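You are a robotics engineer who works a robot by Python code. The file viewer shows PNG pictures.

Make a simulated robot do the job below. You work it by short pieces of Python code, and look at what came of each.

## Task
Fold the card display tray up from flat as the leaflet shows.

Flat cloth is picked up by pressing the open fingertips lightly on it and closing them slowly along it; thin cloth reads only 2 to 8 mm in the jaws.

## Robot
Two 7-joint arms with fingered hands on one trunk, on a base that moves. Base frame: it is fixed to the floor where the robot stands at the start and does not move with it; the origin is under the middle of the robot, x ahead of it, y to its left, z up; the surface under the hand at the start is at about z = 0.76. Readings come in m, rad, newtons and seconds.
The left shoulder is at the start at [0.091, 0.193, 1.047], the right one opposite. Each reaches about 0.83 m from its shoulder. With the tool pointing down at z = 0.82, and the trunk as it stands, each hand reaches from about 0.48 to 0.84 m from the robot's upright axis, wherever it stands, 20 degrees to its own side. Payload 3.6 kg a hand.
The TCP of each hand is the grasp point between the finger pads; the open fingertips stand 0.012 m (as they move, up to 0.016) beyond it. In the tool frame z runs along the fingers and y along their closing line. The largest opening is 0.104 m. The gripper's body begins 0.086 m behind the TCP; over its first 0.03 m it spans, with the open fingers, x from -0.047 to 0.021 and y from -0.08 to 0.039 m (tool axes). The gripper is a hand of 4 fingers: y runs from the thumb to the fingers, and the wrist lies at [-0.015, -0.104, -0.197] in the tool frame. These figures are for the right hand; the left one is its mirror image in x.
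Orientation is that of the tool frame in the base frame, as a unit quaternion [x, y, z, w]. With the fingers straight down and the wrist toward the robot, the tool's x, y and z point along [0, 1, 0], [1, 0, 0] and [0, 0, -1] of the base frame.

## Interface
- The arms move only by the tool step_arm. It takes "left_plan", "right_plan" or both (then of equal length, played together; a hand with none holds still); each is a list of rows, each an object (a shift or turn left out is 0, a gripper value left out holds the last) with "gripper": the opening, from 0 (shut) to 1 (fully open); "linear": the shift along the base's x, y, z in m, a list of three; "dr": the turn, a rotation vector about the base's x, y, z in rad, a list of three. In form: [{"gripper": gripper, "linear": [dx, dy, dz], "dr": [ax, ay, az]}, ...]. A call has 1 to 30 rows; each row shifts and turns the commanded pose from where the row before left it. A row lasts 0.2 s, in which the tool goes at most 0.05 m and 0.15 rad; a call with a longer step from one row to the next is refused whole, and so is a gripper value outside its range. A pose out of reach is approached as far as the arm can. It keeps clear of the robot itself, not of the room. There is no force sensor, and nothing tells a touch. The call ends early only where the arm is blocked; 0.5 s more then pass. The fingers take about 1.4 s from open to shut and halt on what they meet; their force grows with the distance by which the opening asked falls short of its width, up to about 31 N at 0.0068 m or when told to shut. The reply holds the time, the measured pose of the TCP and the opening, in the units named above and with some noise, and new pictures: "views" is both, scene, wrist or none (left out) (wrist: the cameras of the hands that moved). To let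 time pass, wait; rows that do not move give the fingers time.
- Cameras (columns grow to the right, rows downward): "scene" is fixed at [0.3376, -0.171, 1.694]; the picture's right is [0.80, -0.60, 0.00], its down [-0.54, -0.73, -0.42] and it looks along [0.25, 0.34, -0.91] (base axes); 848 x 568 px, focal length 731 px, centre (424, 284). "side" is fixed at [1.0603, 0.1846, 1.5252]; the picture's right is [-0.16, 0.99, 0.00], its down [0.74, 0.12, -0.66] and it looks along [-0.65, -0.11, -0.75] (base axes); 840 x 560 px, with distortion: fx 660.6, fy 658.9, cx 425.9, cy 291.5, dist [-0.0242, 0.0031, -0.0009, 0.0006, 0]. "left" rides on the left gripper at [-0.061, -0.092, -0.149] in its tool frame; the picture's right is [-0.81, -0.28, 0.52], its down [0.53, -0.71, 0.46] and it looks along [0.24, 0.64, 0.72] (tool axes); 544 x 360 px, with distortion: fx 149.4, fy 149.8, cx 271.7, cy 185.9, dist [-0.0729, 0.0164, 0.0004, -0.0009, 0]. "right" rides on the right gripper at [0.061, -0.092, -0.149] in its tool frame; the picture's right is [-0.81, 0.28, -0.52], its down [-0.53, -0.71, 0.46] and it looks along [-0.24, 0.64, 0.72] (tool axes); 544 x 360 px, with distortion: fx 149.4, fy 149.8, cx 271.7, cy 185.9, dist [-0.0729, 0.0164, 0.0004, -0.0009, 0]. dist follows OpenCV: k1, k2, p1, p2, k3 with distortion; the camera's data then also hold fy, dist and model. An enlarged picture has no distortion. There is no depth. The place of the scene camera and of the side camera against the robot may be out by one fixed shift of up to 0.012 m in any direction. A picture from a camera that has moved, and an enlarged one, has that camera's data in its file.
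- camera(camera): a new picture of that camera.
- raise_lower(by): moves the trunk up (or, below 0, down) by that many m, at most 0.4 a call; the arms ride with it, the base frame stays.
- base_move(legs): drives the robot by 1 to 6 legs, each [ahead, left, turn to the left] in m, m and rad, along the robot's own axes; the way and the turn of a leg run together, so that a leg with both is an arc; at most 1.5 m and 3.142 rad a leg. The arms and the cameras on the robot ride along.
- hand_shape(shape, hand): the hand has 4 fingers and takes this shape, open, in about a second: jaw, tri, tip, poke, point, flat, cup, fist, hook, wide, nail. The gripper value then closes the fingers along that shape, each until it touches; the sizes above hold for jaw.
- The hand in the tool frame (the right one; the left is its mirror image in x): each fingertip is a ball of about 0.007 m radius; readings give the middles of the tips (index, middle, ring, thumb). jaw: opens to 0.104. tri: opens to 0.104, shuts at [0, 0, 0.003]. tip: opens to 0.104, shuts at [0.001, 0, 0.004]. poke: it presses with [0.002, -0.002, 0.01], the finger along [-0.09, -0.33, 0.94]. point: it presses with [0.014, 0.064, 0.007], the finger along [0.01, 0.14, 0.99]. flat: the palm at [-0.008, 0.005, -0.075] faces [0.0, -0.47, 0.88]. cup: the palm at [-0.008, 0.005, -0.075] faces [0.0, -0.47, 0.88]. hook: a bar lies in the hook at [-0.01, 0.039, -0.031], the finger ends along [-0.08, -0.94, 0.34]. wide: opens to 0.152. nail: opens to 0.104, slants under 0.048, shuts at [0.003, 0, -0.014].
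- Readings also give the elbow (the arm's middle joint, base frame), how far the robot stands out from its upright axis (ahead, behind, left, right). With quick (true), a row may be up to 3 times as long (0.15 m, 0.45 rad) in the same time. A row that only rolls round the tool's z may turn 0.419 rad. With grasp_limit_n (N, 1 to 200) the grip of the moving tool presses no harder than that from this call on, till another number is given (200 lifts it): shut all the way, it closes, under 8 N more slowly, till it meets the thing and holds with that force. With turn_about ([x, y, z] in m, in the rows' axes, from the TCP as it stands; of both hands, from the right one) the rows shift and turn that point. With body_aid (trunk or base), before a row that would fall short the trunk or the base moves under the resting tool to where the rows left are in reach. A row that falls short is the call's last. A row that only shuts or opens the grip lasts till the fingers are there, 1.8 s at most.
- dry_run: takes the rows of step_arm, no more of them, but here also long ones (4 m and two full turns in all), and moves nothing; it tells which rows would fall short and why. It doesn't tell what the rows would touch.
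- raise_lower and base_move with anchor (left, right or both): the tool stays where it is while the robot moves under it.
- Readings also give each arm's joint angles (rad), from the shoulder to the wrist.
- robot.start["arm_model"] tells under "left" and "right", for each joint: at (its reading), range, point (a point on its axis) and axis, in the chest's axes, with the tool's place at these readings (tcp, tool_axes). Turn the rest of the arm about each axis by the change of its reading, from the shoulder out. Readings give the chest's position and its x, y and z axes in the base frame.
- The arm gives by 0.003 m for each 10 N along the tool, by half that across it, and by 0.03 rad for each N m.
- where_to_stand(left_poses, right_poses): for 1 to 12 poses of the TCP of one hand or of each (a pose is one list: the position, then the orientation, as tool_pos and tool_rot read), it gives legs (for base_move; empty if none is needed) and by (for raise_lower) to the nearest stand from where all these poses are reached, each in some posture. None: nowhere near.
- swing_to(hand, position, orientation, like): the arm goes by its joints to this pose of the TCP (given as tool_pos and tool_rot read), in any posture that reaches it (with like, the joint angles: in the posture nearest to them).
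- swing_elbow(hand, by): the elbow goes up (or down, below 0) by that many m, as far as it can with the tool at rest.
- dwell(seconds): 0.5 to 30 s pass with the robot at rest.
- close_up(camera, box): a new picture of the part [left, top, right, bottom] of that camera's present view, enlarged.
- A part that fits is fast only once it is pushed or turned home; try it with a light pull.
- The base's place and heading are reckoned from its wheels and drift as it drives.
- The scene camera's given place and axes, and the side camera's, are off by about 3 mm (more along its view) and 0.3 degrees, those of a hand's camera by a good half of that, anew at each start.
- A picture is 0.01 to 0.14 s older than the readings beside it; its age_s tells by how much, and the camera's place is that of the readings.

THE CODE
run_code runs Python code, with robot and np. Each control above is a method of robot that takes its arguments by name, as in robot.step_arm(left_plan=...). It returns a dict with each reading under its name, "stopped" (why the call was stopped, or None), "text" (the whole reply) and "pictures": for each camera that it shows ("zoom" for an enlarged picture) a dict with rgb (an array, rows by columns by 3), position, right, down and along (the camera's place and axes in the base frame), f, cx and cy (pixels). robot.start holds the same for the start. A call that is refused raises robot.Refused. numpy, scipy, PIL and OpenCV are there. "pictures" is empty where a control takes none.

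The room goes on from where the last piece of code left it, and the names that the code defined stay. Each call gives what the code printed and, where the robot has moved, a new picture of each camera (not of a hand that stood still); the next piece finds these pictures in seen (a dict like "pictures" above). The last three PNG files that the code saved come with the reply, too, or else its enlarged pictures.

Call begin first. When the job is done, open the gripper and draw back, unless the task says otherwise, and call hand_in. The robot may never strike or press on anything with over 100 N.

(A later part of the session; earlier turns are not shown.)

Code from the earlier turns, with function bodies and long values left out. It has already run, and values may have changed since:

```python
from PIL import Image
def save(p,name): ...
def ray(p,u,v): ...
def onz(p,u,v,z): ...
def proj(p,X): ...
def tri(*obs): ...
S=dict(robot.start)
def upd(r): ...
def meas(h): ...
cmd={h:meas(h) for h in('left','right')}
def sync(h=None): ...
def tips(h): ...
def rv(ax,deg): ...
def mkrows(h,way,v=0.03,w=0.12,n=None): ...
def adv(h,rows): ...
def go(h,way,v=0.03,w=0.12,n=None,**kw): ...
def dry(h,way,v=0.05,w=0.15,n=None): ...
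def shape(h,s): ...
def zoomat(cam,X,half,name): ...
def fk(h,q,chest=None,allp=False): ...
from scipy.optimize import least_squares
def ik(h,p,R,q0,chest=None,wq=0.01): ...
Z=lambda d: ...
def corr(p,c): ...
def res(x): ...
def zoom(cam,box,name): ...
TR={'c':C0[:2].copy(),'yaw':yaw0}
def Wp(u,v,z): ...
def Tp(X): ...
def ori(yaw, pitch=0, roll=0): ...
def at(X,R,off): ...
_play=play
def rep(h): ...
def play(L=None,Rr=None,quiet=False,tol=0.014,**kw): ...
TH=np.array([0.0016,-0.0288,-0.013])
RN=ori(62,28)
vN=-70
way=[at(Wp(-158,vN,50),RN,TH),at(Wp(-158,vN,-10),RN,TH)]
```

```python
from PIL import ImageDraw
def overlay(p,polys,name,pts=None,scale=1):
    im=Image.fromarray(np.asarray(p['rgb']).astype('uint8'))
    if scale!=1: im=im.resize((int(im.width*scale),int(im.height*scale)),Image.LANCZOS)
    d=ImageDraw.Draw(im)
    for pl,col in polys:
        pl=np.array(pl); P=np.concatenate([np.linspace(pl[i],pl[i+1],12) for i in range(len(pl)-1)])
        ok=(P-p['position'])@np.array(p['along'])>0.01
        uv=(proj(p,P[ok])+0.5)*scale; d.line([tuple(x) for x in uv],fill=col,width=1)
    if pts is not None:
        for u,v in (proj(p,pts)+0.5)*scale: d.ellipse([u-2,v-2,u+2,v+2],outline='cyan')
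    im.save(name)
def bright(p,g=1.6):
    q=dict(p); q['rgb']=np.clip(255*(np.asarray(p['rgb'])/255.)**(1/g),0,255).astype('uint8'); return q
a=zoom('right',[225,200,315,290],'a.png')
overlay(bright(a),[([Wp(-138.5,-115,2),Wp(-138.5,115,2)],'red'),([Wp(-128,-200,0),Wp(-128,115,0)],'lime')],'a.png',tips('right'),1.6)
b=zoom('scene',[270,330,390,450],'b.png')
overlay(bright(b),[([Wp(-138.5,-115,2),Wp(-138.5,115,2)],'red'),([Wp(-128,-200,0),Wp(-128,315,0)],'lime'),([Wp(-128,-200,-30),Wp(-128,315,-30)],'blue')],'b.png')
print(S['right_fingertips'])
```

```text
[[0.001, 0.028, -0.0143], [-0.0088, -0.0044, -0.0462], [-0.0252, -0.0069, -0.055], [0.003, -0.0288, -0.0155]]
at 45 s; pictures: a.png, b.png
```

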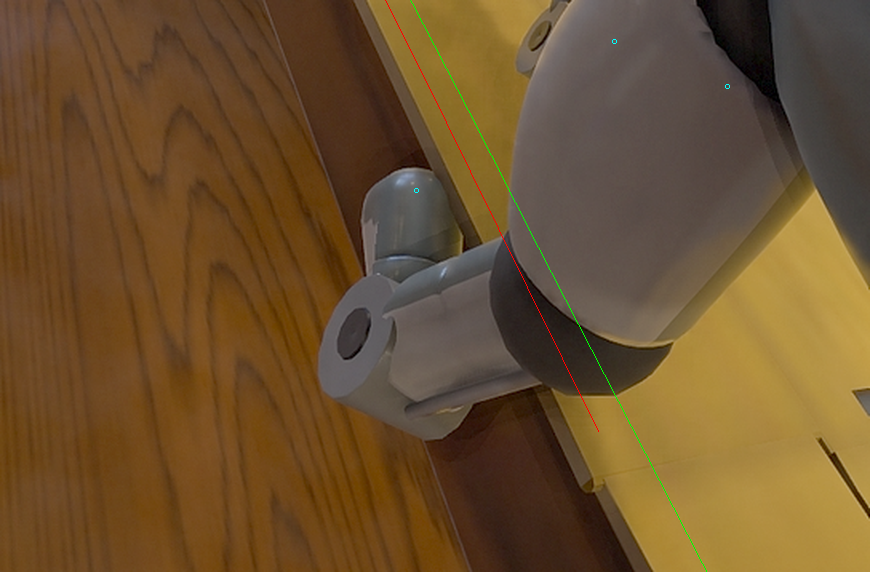

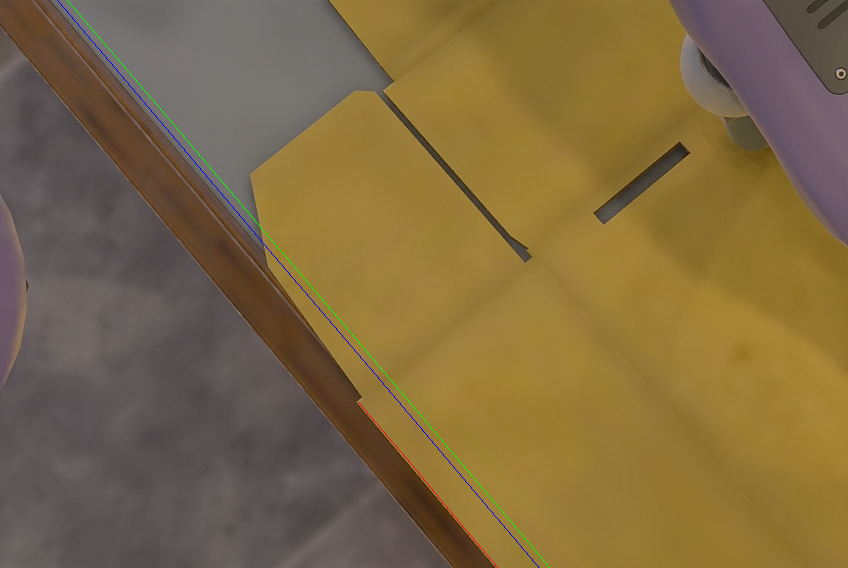

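```python
def wallpt(side,th,r,off):
    # side -1 near, +1 far; returns (u,z) of a ball centre on the outside of the wall
    t=np.radians(th); return side*(78+r*np.cos(t)+off*np.sin(t)), 1+r*np.sin(t)-off*np.cos(t)
way=[at(Wp(u,vN,z),RN,TH) for u,z in[(-141.5,-4),(-141.5,2),(-140,6),(-137,11),(-133,15)]]
go('right',way,v=0.003)
a=zoom('right',[200,170,340,300],'a.png')
way=[]
for th in(25,30,35,40,45):
    u,z=wallpt(-1,th,53,9); way.append(at(Wp(u,vN,z),RN,TH))
go('right',way,v=0.005); print(Tp(tips('right')),S['right_fingertips'])
b=zoom('right',[180,120,360,300],'b.png')
```

```text
right T [-115.2  -43.4   15.8] err mm [ 1.6 -0.5 -1.2] rot err [-0.1 -0.2 -0.1] w 0.0426 q [0.944, 0.956, -0.684, 2.286, 1.258, -0.644, -0.337]
right T [-105.6  -41.9   31.4] err mm [ 0.   1.  -2.8] rot err [-0.1 -0.2 -0.1] w 0.0426 q [0.997, 0.944, -0.67, 2.283, 1.285, -0.686, -0.312]
[[ -98.1  -25.6   57.2]
 [-110.   -68.6   70.1]
 [ -98.6  -81.9   76.8]
 [-124.3  -68.5   31. ]] [[0.001, 0.028, -0.0143], [-0.0088, -0.0044, -0.0462], [-0.0252, -0.0069, -0.055], [0.004, -0.0286, -0.0148]]
at 50 s; pictures: scene, right, left, side, a.png, b.png
```

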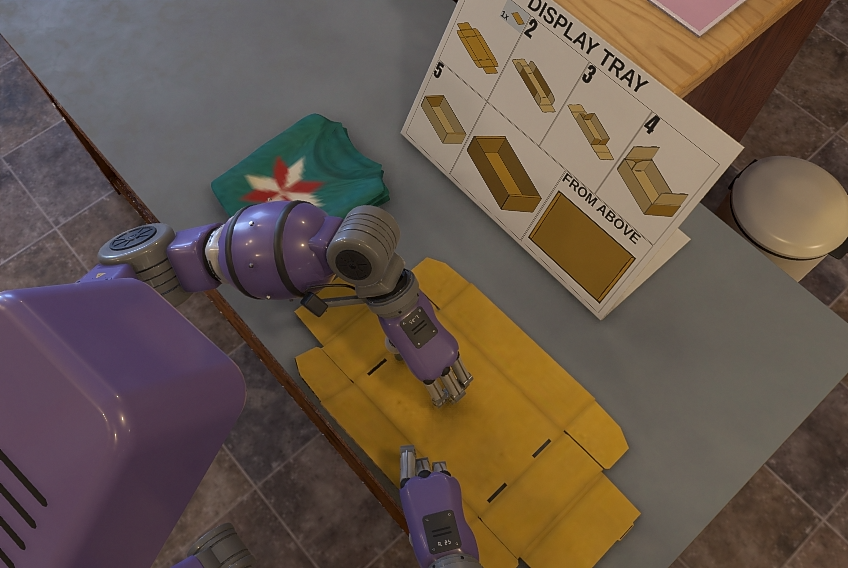

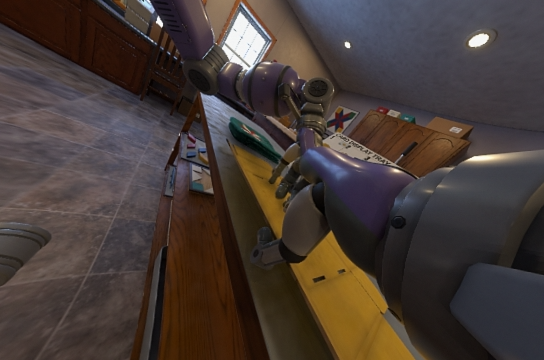

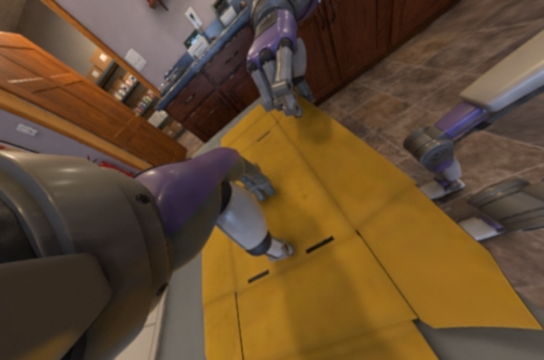

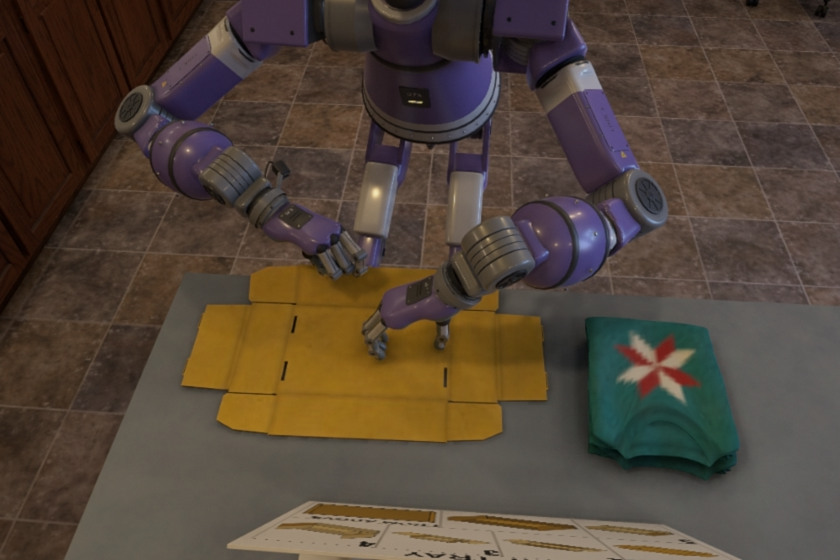

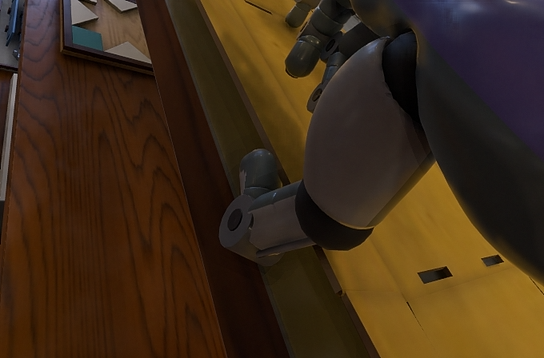

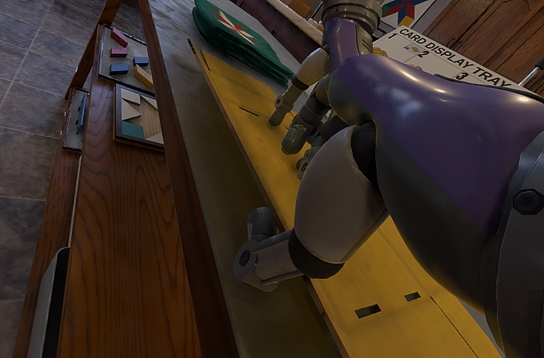

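```python
upd(robot.dwell(seconds=0.5)); rep('left'); rep('right'); print(Tp(tips('left')),S['left_fingertips'])
a=zoom('side',[170,250,390,450],'a.png'); b=zoom('scene',[440,380,660,568],'b.png'); c=zoom('side',[380,250,600,450],'c.png')
```

```text
left T [-6.8 61.4 17.4] err mm [ 1.2 -0.6  6.9] rot err [-0.7 -0.4  0.5] w 0.0649 q [1.459, 0.616, -0.757, 1.745, 1.417, -1.419, -0.649]
right T [-105.5  -42.    31.6] err mm [ 0.1  1.  -2.6] rot err [-0.1 -0.2 -0.1] w 0.0425 q [0.997, 0.944, -0.67, 2.283, 1.285, -0.686, -0.312]
[[-14.   22.6  14. ]
 [  4.5  20.6  14.3]
 [ 20.5  21.7  18. ]
 [ -6.9 101.8  14. ]] [[-0.0076, 0.0387, 0.0038], [0.0109, 0.0408, 0.0037], [0.0269, 0.0399, 0.0], [0.0002, -0.0405, 0.0029]]
at 50 s; pictures: scene, side, a.png, b.png, c.png
```

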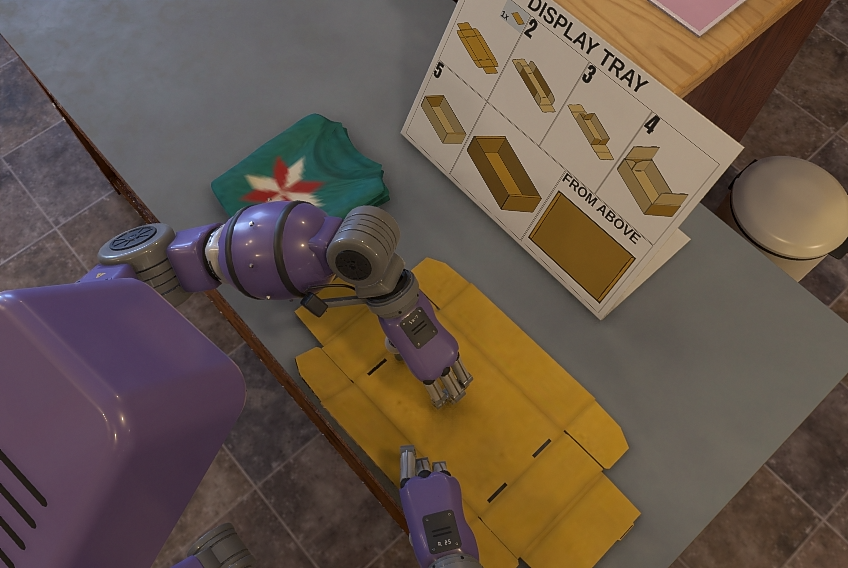

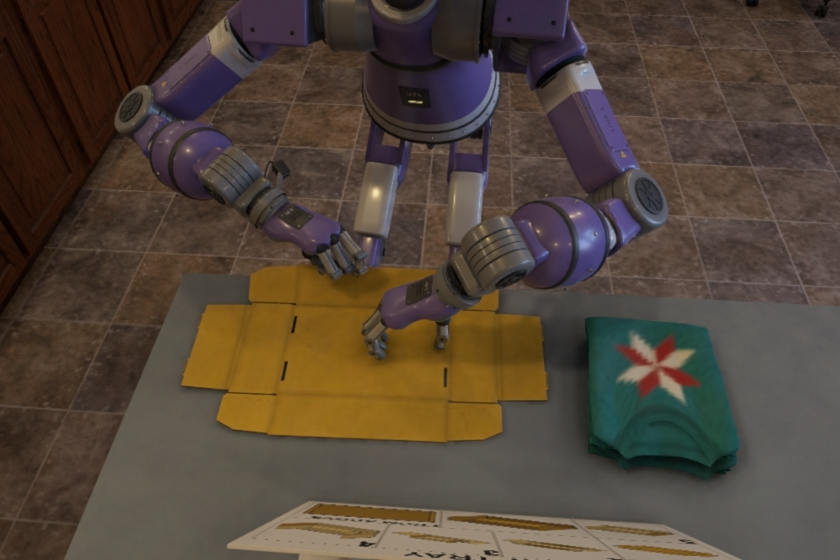

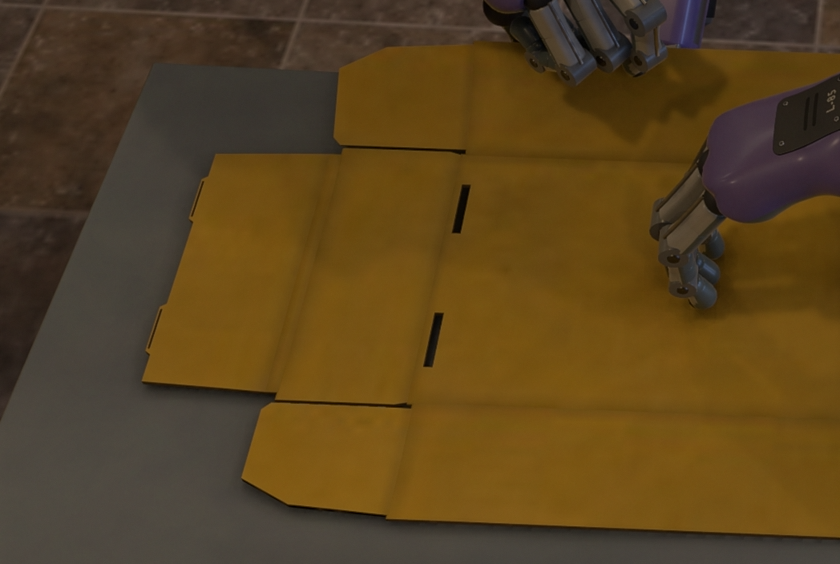

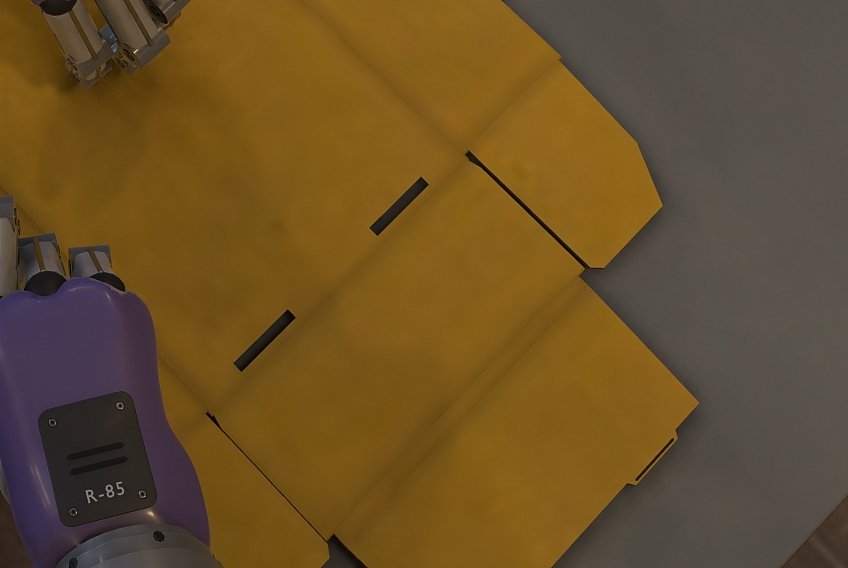

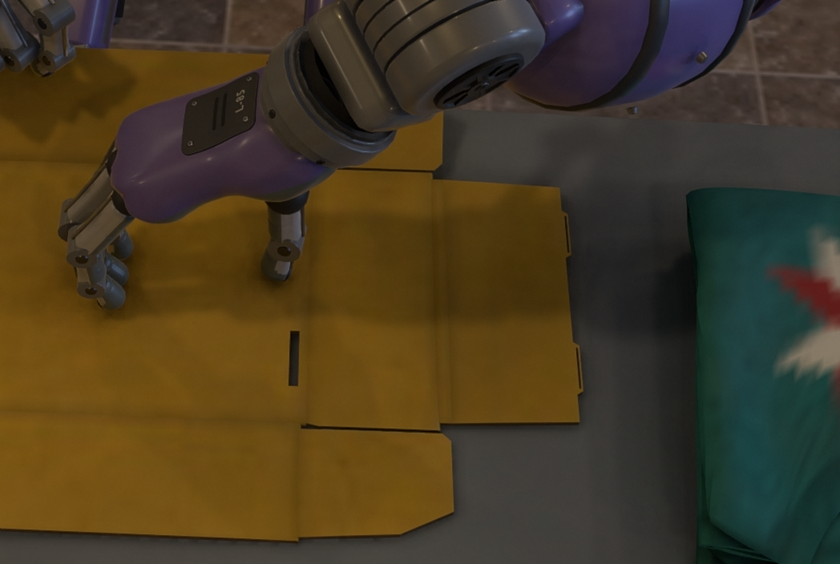

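```python
G={'nw':0.,'fw':0.,'nR':0.,'nL':0.,'fR':0.,'fL':0.,'R1':0.,'R2':0.,'R3':0.,'L1':0.,'L2':0.,'L3':0.}
def wallP(G,s,r,v,off=0):
    t=np.radians(G['nw' if s<0 else 'fw']); return np.array([s*(78+r*np.cos(t)+off*np.sin(t)),v,2+r*np.sin(t)-off*np.cos(t)])
def earP(G,s,e,r,l,off=0):
    a=np.radians(G[('n' if s<0 else 'f')+('R' if e<0 else 'L')])
    return wallP(G,s,r,e*(115.5+l*np.cos(a)+off*np.sin(a)),-l*np.sin(a)+off*np.cos(a))
def endP(G,e,k,u,l,off=0):
    n='R' if e<0 else 'L'; Ls=[66,6.5,60]; a=0; y=116.;z=2.
    for i in range(k+1):
        a+=np.radians(G[n+str(i+1)]); d=l if i==k else Ls[i]; y+=d*np.cos(a); z+=d*np.sin(a)
    return np.array([u,e*(y+off*np.sin(a)),z-off*np.cos(a)])
EAR=[(1.5,0),(1.5,66),(4.2,71.5),(42.8,71.5),(57,49),(58.5,0)]
def model(G):
    P=[[np.array([u,v,2]) for u,v in[(-78,-116),(78,-116),(78,116),(-78,116),(-78,-116)]]]
    for s in(-1,1):
        P.append([wallP(G,s,r,v) for r,v in[(0,-115.5),(60.5,-115.5),(60.5,115.5),(0,115.5)]])
        for e in(-1,1):
            P.append([earP(G,s,e,r,l) for r,l in EAR])
            P.append([np.array([s*u,e*v,2]) for u,v in[(24.8,109.5),(56.2,109.5),(56.2,113.8),(24.8,113.8),(24.8,109.5)]])
    for e in(-1,1):
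        P.append([endP(G,e,0,u,l) for u,l in[(-76.5,0),(-76.5,66),(76.5,66),(76.5,0)]])
        P.append([endP(G,e,1,u,l) for u,l in[(-70.5,0),(-70.5,6.5),(70.5,6.5),(70.5,0)]])
        P.append([endP(G,e,2,u,l) for u,l in[(-70.5,0),(-70.5,60),(70.5,60),(70.5,0)]])
    return P
def show(p,name,g=1.4,pts=None,scale=1):
    overlay(bright(p,g),[([Wp(*x) for x in pl],'red') for pl in model(G)],name,pts,scale)
def fit(obs,keys,pose=True):
    # obs: (picture, (u,v), function of G giving tray-frame point)
    x0=np.r_[TR['c']*1000,TR['yaw'],[G[k] for k in keys]]
    def put(x):
        if pose: TR['c']=x[:2]/1000; TR['yaw']=x[2]
        for k,a in zip(keys,x[3:]): G[k]=float(a)
    def f(x):
        put(x); r=[]
        for p,uv,fn in obs:
            X=Wp(*(fn(G) if callable(fn) else fn)); r+=list((proj(p,X)[0]-uv)*np.linalg.norm(X-p['position'])/p['f']*1000)
        return np.r_[r,(x-x0)*1e-3]
    s=least_squares(f,x0); r=f(s.x)[:2*len(obs)]
    print('c',TR['c'],'yaw',round(TR['yaw'],2),{k:round(G[k],1) for k in keys},'res mm',np.round(np.hypot(r[::2],r[1::2]),1))
way=[at(Wp(u,vN,z),RN,TH) for u,z in[(-131,24),(-138,14),(-146,5),(-160,0)]]
go('right',way,v=0.005); upd(robot.dwell(seconds=1)); rep('left')
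a=zoom('side',[170,250,390,450],'a.png'); b=zoom('scene',[280,240,500,430],'b.png'); c=zoom('side',[380,250,600,450],'c.png')
```

```text
right T [-142.2  -42.9    2. ] err mm [ 1.6 -0.  -0. ] rot err [-0.2 -0.2 -0.1] w 0.0422 q [0.84, 1.005, -0.681, 2.349, 1.192, -0.581, -0.325]
left T [-9.4 61.9 12.6] err mm [-1.4 -0.1  2.1] rot err [-0.3 -0.4  0.2] w 0.0637 q [1.454, 0.616, -0.761, 1.745, 1.415, -1.419, -0.654]
at 54 s; pictures: scene, right, left, side, a.png, b.png, c.png
```

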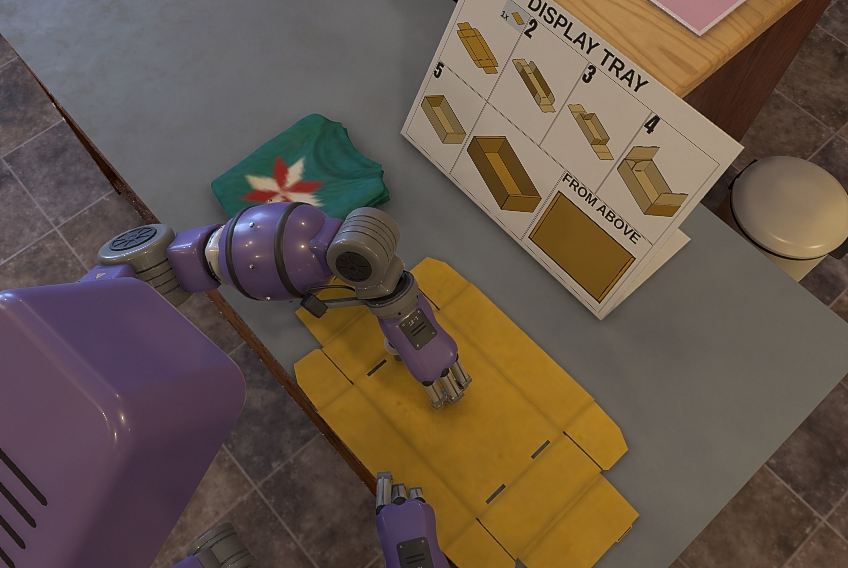

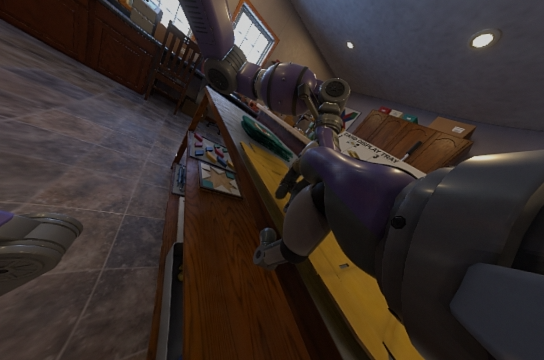

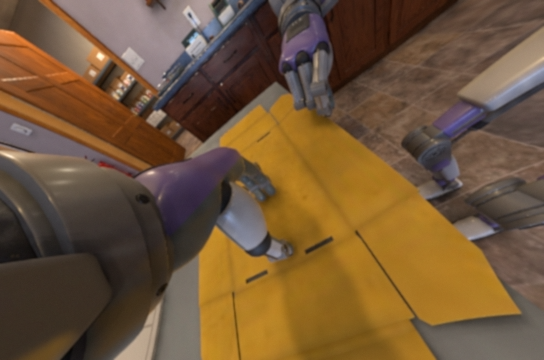

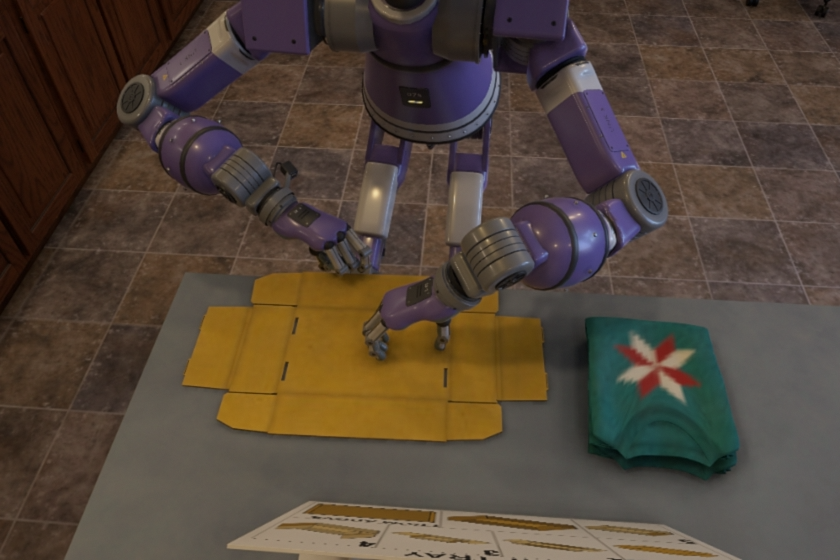

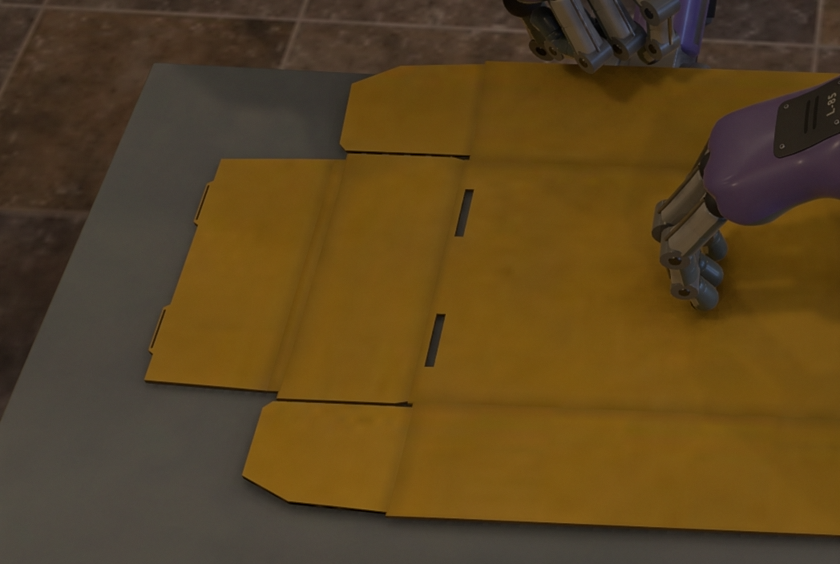

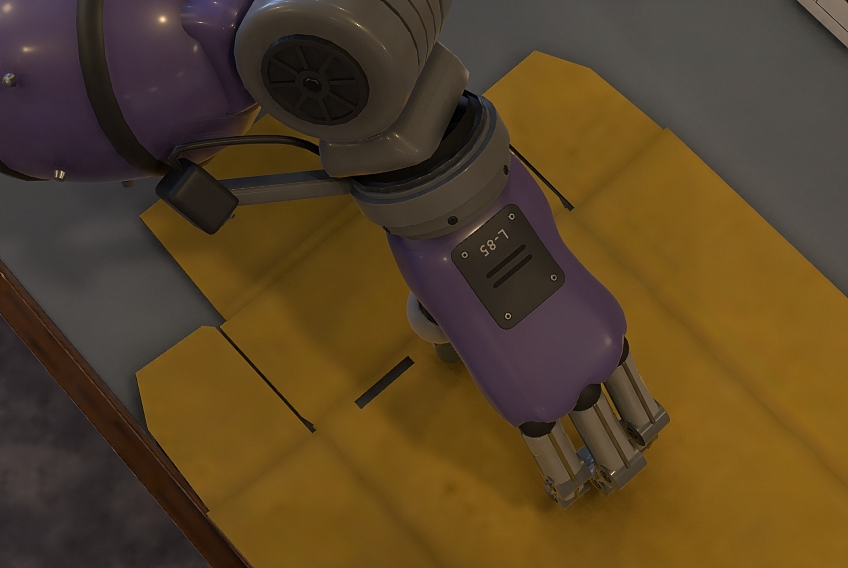

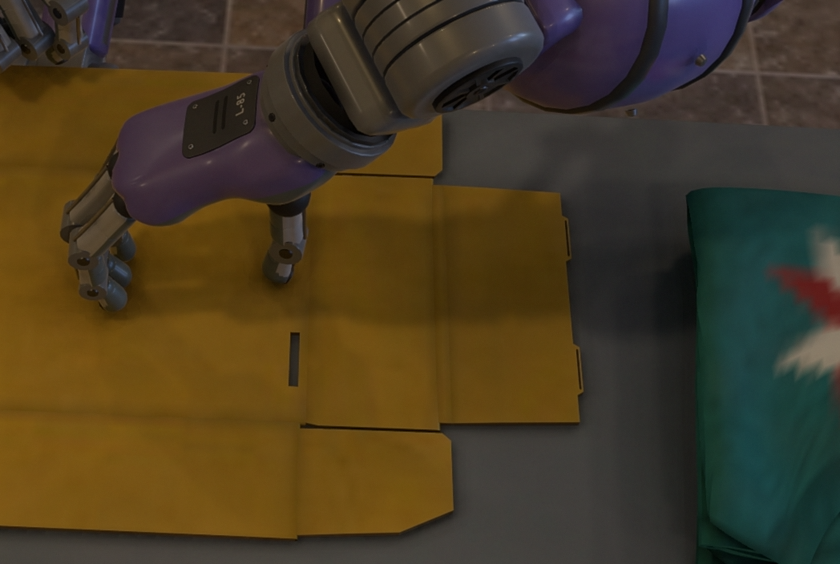

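```python
obs=[(a,(146,381),(70.5,-248.5,2)),(a,(221,159),(-70.5,-248.5,2)),(a,(473,190),(-56.2,-109.5,2)),(a,(426,366),(56.2,-113.8,2)),(c,(579,422),(70.5,248.5,2)),(c,(560,193),(-70.5,248.5,2)),
(b,(140,216),(-70.5,248.5,2)),(b,(355,401),(-56.2,113.8,2)),
(a,(486,62),lambda G:wallP(G,-1,60.5,-115.5)),(b,(206,514),lambda G:wallP(G,-1,60.5,115.5)),(a,(387,515),lambda G:wallP(G,1,60.5,-115.5)),(c,(297,538),lambda G:wallP(G,1,60.5,115.5)),(b,(668,128),lambda G:wallP(G,1,60.5,115.5)),
(a,(352,82),lambda G:earP(G,-1,-1,42.8,71.5)),(b,(136,374),lambda G:earP(G,-1,1,42.8,71.5))]
fit(obs,['nw','fw']); show(a,'a.png'); print(Tp(tips('right')))
```

```text
c [0.5294 0.0156] yaw 6.4 {'nw': 11.2, 'fw': 0.3} res mm [1.1 0.3 0.7 0.8 0.4 0.1 0.4 0.2 0.5 0.4 0.5 0.1 1.  1.3 0.5]
[[-139.1  -24.6   27.8]
 [-151.9  -67.4   40.9]
 [-140.7  -80.9   47.5]
 [-163.5  -67.5    1.5]]
at 54 s; pictures: a.png
```

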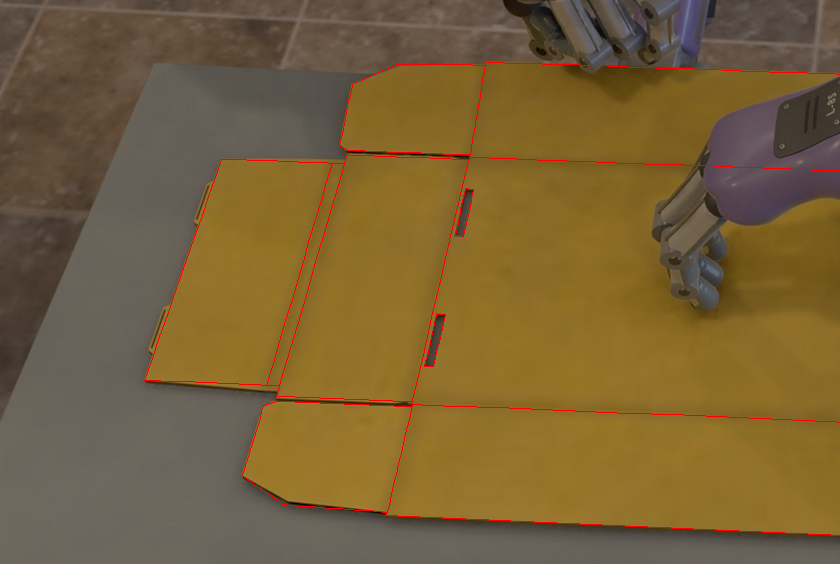

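```python
go('right',[at(Wp(-170,-100,0),RN,TH),at(Wp(-170,-130,50),RN,TH)],v=0.015)
go('left',[(Wp(-8,40,30),ori(-90)),(Wp(0,40,90),ori(-90,0,-25),1.0)],v=0.015); go('left',[(None,None,1.0)])
print(S['left_fingertips'])
a=zoomat('side',meas('left')[0]+[0,0,0.03],100,'a.png')
shape('left','wide'); b=zoomat('side',meas('left')[0]+[0,0,0.03],100,'b.png')
shape('left','flat'); c=zoomat('side',meas('left')[0]+[0,0,0.03],120,'c.png')
```

```text
right T [-152.2 -105.    53.2] err mm [ 1.1 -1.8  1.2] rot err [-0.2 -0.1  0. ] w 0.0422 q [0.824, 1.314, -0.529, 2.381, 1.702, -0.48, -0.599]
left T [-0.2 39.4 91.2] err mm [-0.2 -0.6  1.2] rot err [-0.2  0.2 -0.1] w 0.1007 q [1.724, 0.387, -0.75, 1.251, 1.686, -1.754, -0.534]
left T [-0.2 39.3 90.9] err mm [-0.2 -0.7  0.9] rot err [-0.   0.2 -0.1] w 0.1007 q [1.724, 0.387, -0.75, 1.255, 1.686, -1.752, -0.534]
[[-0.006, 0.0575, 0.0036], [0.0116, 0.0591, 0.003], [0.0274, 0.0598, -0.0003], [-0.0002, -0.061, 0.0021]]
left wide [[-0.0061, 0.0826, -0.0146], [0.0109, 0.0827, -0.0128], [0.0285, 0.0819, -0.0157], [-0.0004, -0.0825, -0.0134]] 0.1504
left flat [[-0.0112, 0.0957, -0.0244], [0.0104, 0.1057, -0.0188], [0.0321, 0.0944, -0.0214], [-0.0545, 0.0505, -0.0465]] 0.0958
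at 60 s; pictures: scene, right, left, side, a.png, b.png, c.png
```

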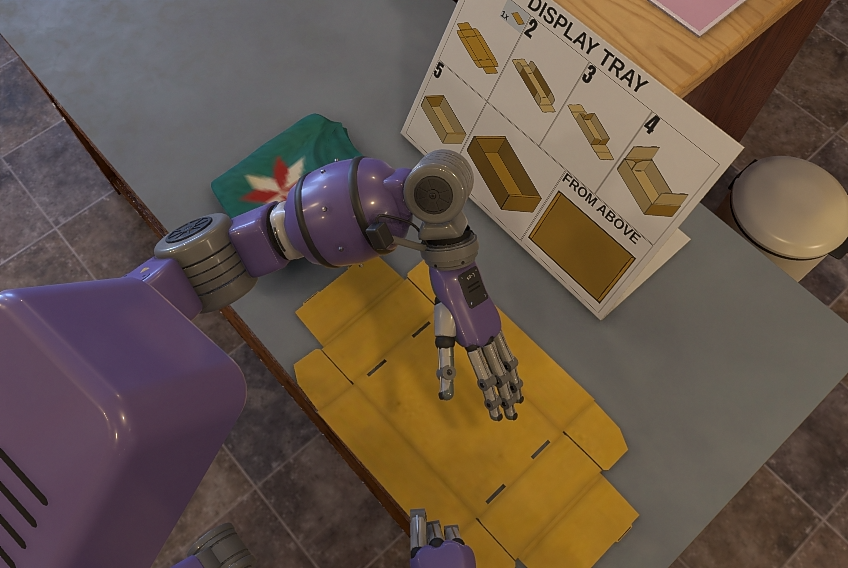

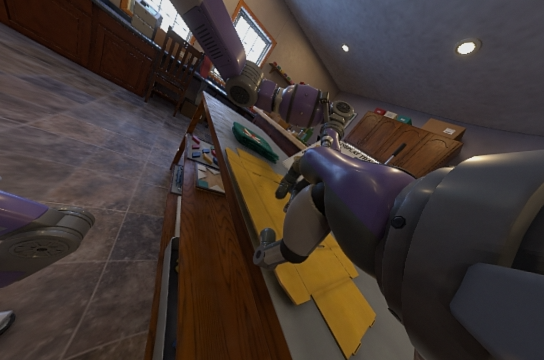

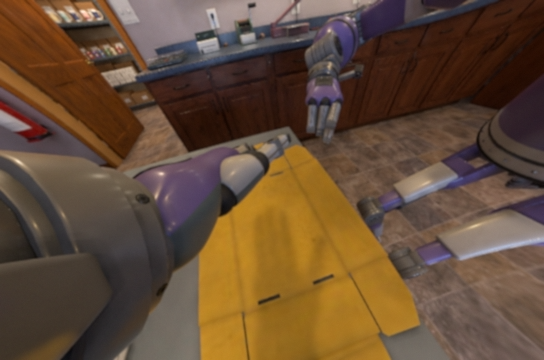

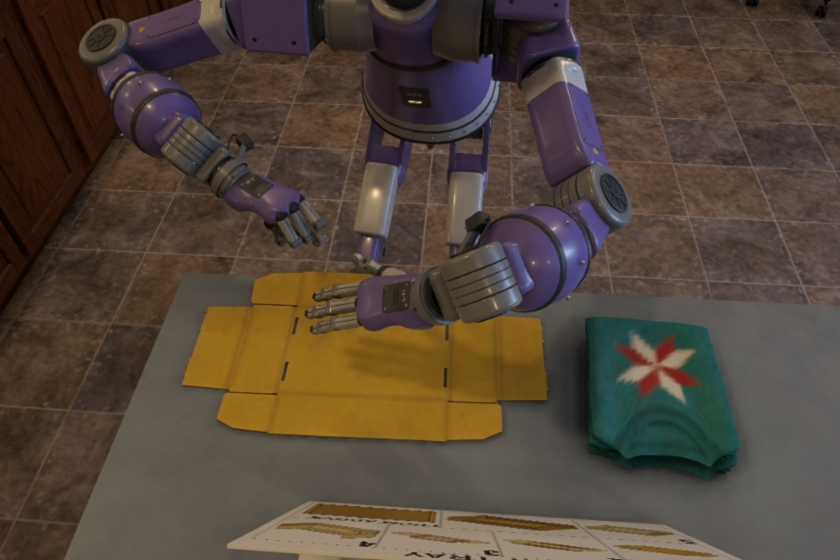

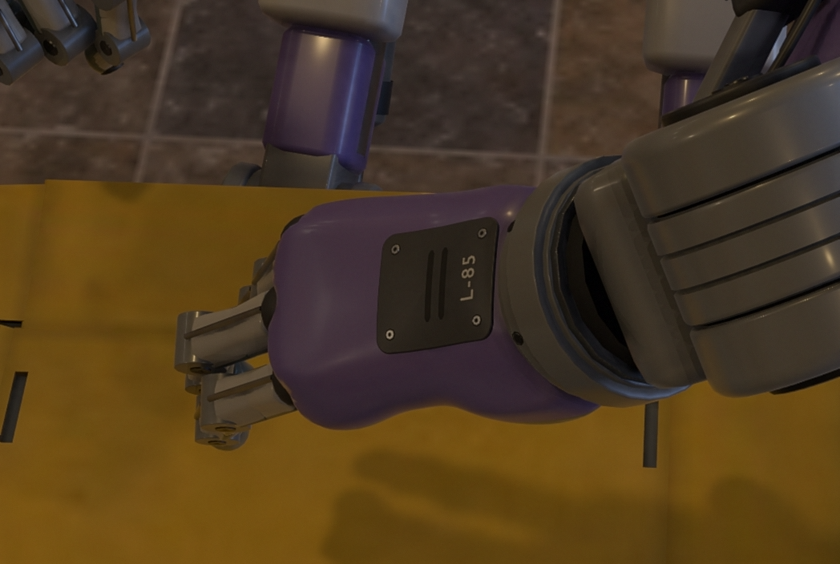

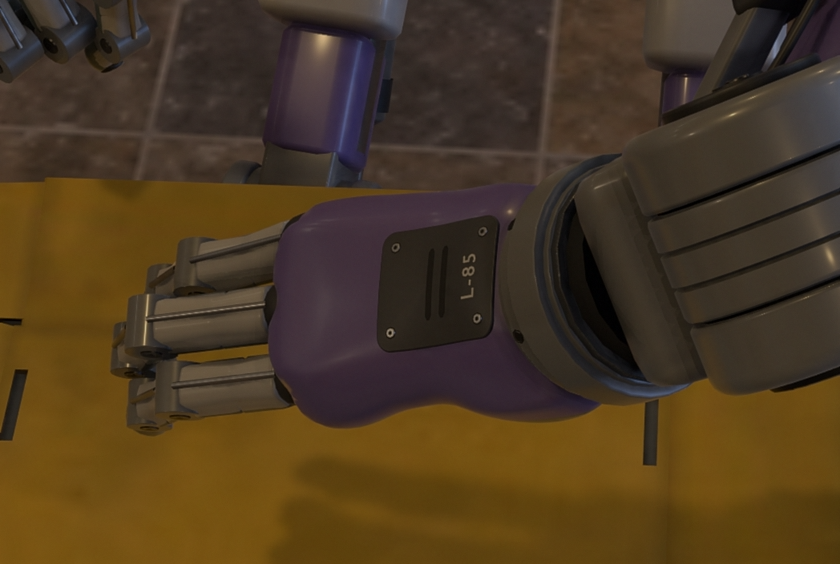

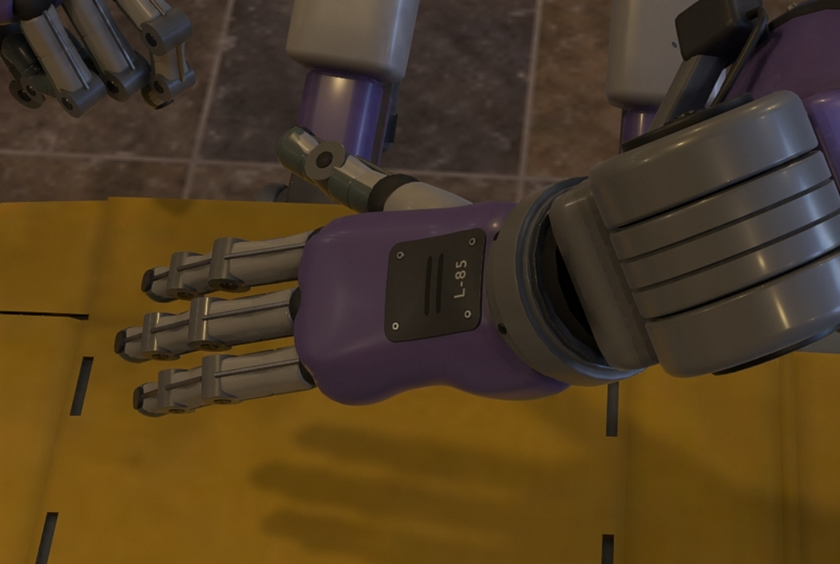

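```python
shape('left','jaw')
go('left',[(Wp(30,70,130),ori(-90,0,42),1.0)],v=0.02)
ims=[];PROF={}
def prof(name):
    p,R=meas('left'); z=zoomat('side',p+R.apply([0,0,-0.045]),105,'t.png'); PROF[name]=(z,p,R,S['left_fingertips'])
    lines=[([p+R.apply([0,y,-0.12]),p+R.apply([0,y,0.02])],'green' if abs(y)>1e-6 else 'red') for y in np.arange(-0.1,0.101,0.02)]+[([p+R.apply([0,-0.1,zz]),p+R.apply([0,0.1,zz])],'green' if abs(zz)>1e-6 else 'red') for zz in np.arange(-0.12,0.021,0.02)]
    overlay(bright(z),lines,'t.png',tips('left')); im=Image.open('t.png').copy(); ImageDraw.Draw(im).text((10,10),name,fill='white'); ims.append(im); print(name,S['left_fingertips'],S['left_grip_width'])
for sh,gs in(('jaw',[1,0.6,0.3,0.0]),('wide',[1.0,0.8]),('poke',[None]),('point',[None]),('hook',[1.0]),('nail',[0.45,0.2,0.0])):
    shape('left',sh)
    for g in gs:
        if g is not None: go('left',[(None,None,g)],quiet=True)
        prof(f'{sh} {g}')
for k,n in enumerate('abc'):
    W_,H_=ims[0].size; m=Image.new('RGB',(2*W_,2*H_))
    for i in range(4): m.paste(ims[4*k+i],((i%2)*W_,(i//2)*H_))
    m.save(n+'.png')
```

```text
left jaw [[-0.0062, 0.0602, 0.0022], [0.0114, 0.0608, 0.004], [0.0278, 0.0626, -0.001], [-0.0078, -0.0527, 0.0036]] 0.0975
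left T [ 29.8  69.6 131.9] err mm [-0.2 -0.4  1.9] rot err [-0.3 -0.  -0.1] w 0.1018 q [1.489, 0.766, -0.707, 2.183, 0.983, -1.218, -0.618]
left jaw [[-0.0059, 0.0583, 0.0033], [0.0112, 0.0595, 0.0042], [0.0285, 0.0597, 0.0005], [-0.0001, -0.0595, 0.0018]] 0.1018
jaw 1 [[-0.0059, 0.0583, 0.0033], [0.0112, 0.0595, 0.0042], [0.0285, 0.0597, 0.0005], [-0.0001, -0.0595, 0.0018]] 0.1018
jaw 0.6 [[-0.0059, 0.0356, 0.0037], [0.0115, 0.038, 0.0041], [0.0268, 0.0394, -0.0004], [0.0, -0.0351, 0.0031]] 0.058
jaw 0.3 [[-0.006, 0.0238, 0.0043], [0.0113, 0.0232, 0.0042], [0.0269, 0.0232, -0.0006], [-0.0003, -0.023, 0.003]] 0.0313
jaw 0.0 [[-0.0057, 0.0027, 0.0043], [0.0117, 0.0022, 0.0029], [0.0264, 0.0041, 0.0], [0.0, -0.005, 0.0022]] 0.0
left wide [[-0.0065, 0.0778, -0.0113], [0.0101, 0.0811, -0.0113], [0.0284, 0.081, -0.0137], [0.0012, -0.0778, -0.0107]] 0.1458
wide 1.0 [[-0.0059, 0.0817, -0.014], [0.0105, 0.083, -0.0126], [0.0281, 0.083, -0.0171], [0.0005, -0.0835, -0.0154]] 0.1513
wide 0.8 [[-0.0057, 0.0653, -0.0015], [0.0101, 0.0672, -0.0011], [0.0265, 0.0681, -0.0051], [0.0, -0.0667, -0.0035]] 0.1208
left poke [[-0.0008, 0.0062, 0.0052], [0.0093, -0.0034, -0.0454], [0.0251, -0.0075, -0.0488], [-0.0119, 0.0014, -0.0383]] 0.0
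poke None [[-0.0008, 0.0062, 0.0052], [0.0093, -0.0034, -0.0454], [0.0251, -0.0075, -0.0488], [-0.0119, 0.0014, -0.0383]] 0.0
left point [[-0.0138, 0.0631, 0.0009], [0.0101, -0.0079, -0.0521], [0.0256, -0.0103, -0.0574], [-0.0192, 0.0334, -0.0274]] 0.0
point None [[-0.0138, 0.0631, 0.0009], [0.0101, -0.0079, -0.0521], [0.0256, -0.0103, -0.0574], [-0.0192, 0.0334, -0.0274]] 0.0
left hook [[-0.0081, 0.0363, -0.015], [0.0106, 0.0398, -0.008], [0.0277, 0.0314, -0.0163], [-0.0491, 0.0488, -0.042]] 0.04
hook 1.0 [[-0.0083, 0.0331, -0.0165], [0.0101, 0.0367, -0.0102], [0.0284, 0.031, -0.016], [-0.0491, 0.0488, -0.042]] 0.04
left nail [[-0.0008, 0.0553, 0.003], [0.0094, -0.0003, -0.0429], [0.0253, -0.0057, -0.0525], [-0.0044, -0.056, 0.0036]] 0.0965
nail 0.45 [[-0.0009, 0.0301, -0.013], [0.009, -0.0041, -0.0474], [0.0246, -0.0075, -0.0547], [-0.001, -0.0313, -0.0138]] 0.0476
nail 0.2 [[-0.0031, 0.0174, -0.0145], [0.009, -0.0041, -0.0474], [0.0246, -0.0072, -0.0557], [-0.0023, -0.0172, -0.0155]] 0.0206
nail 0.0 [[-0.0037, 0.0027, -0.0139], [0.0101, -0.0043, -0.0488], [0.0255, -0.0073, -0.0568], [-0.0028, -0.0073, -0.0156]] 0.0
at 83 s; pictures: scene, left, side, a.png, b.png, c.png
```

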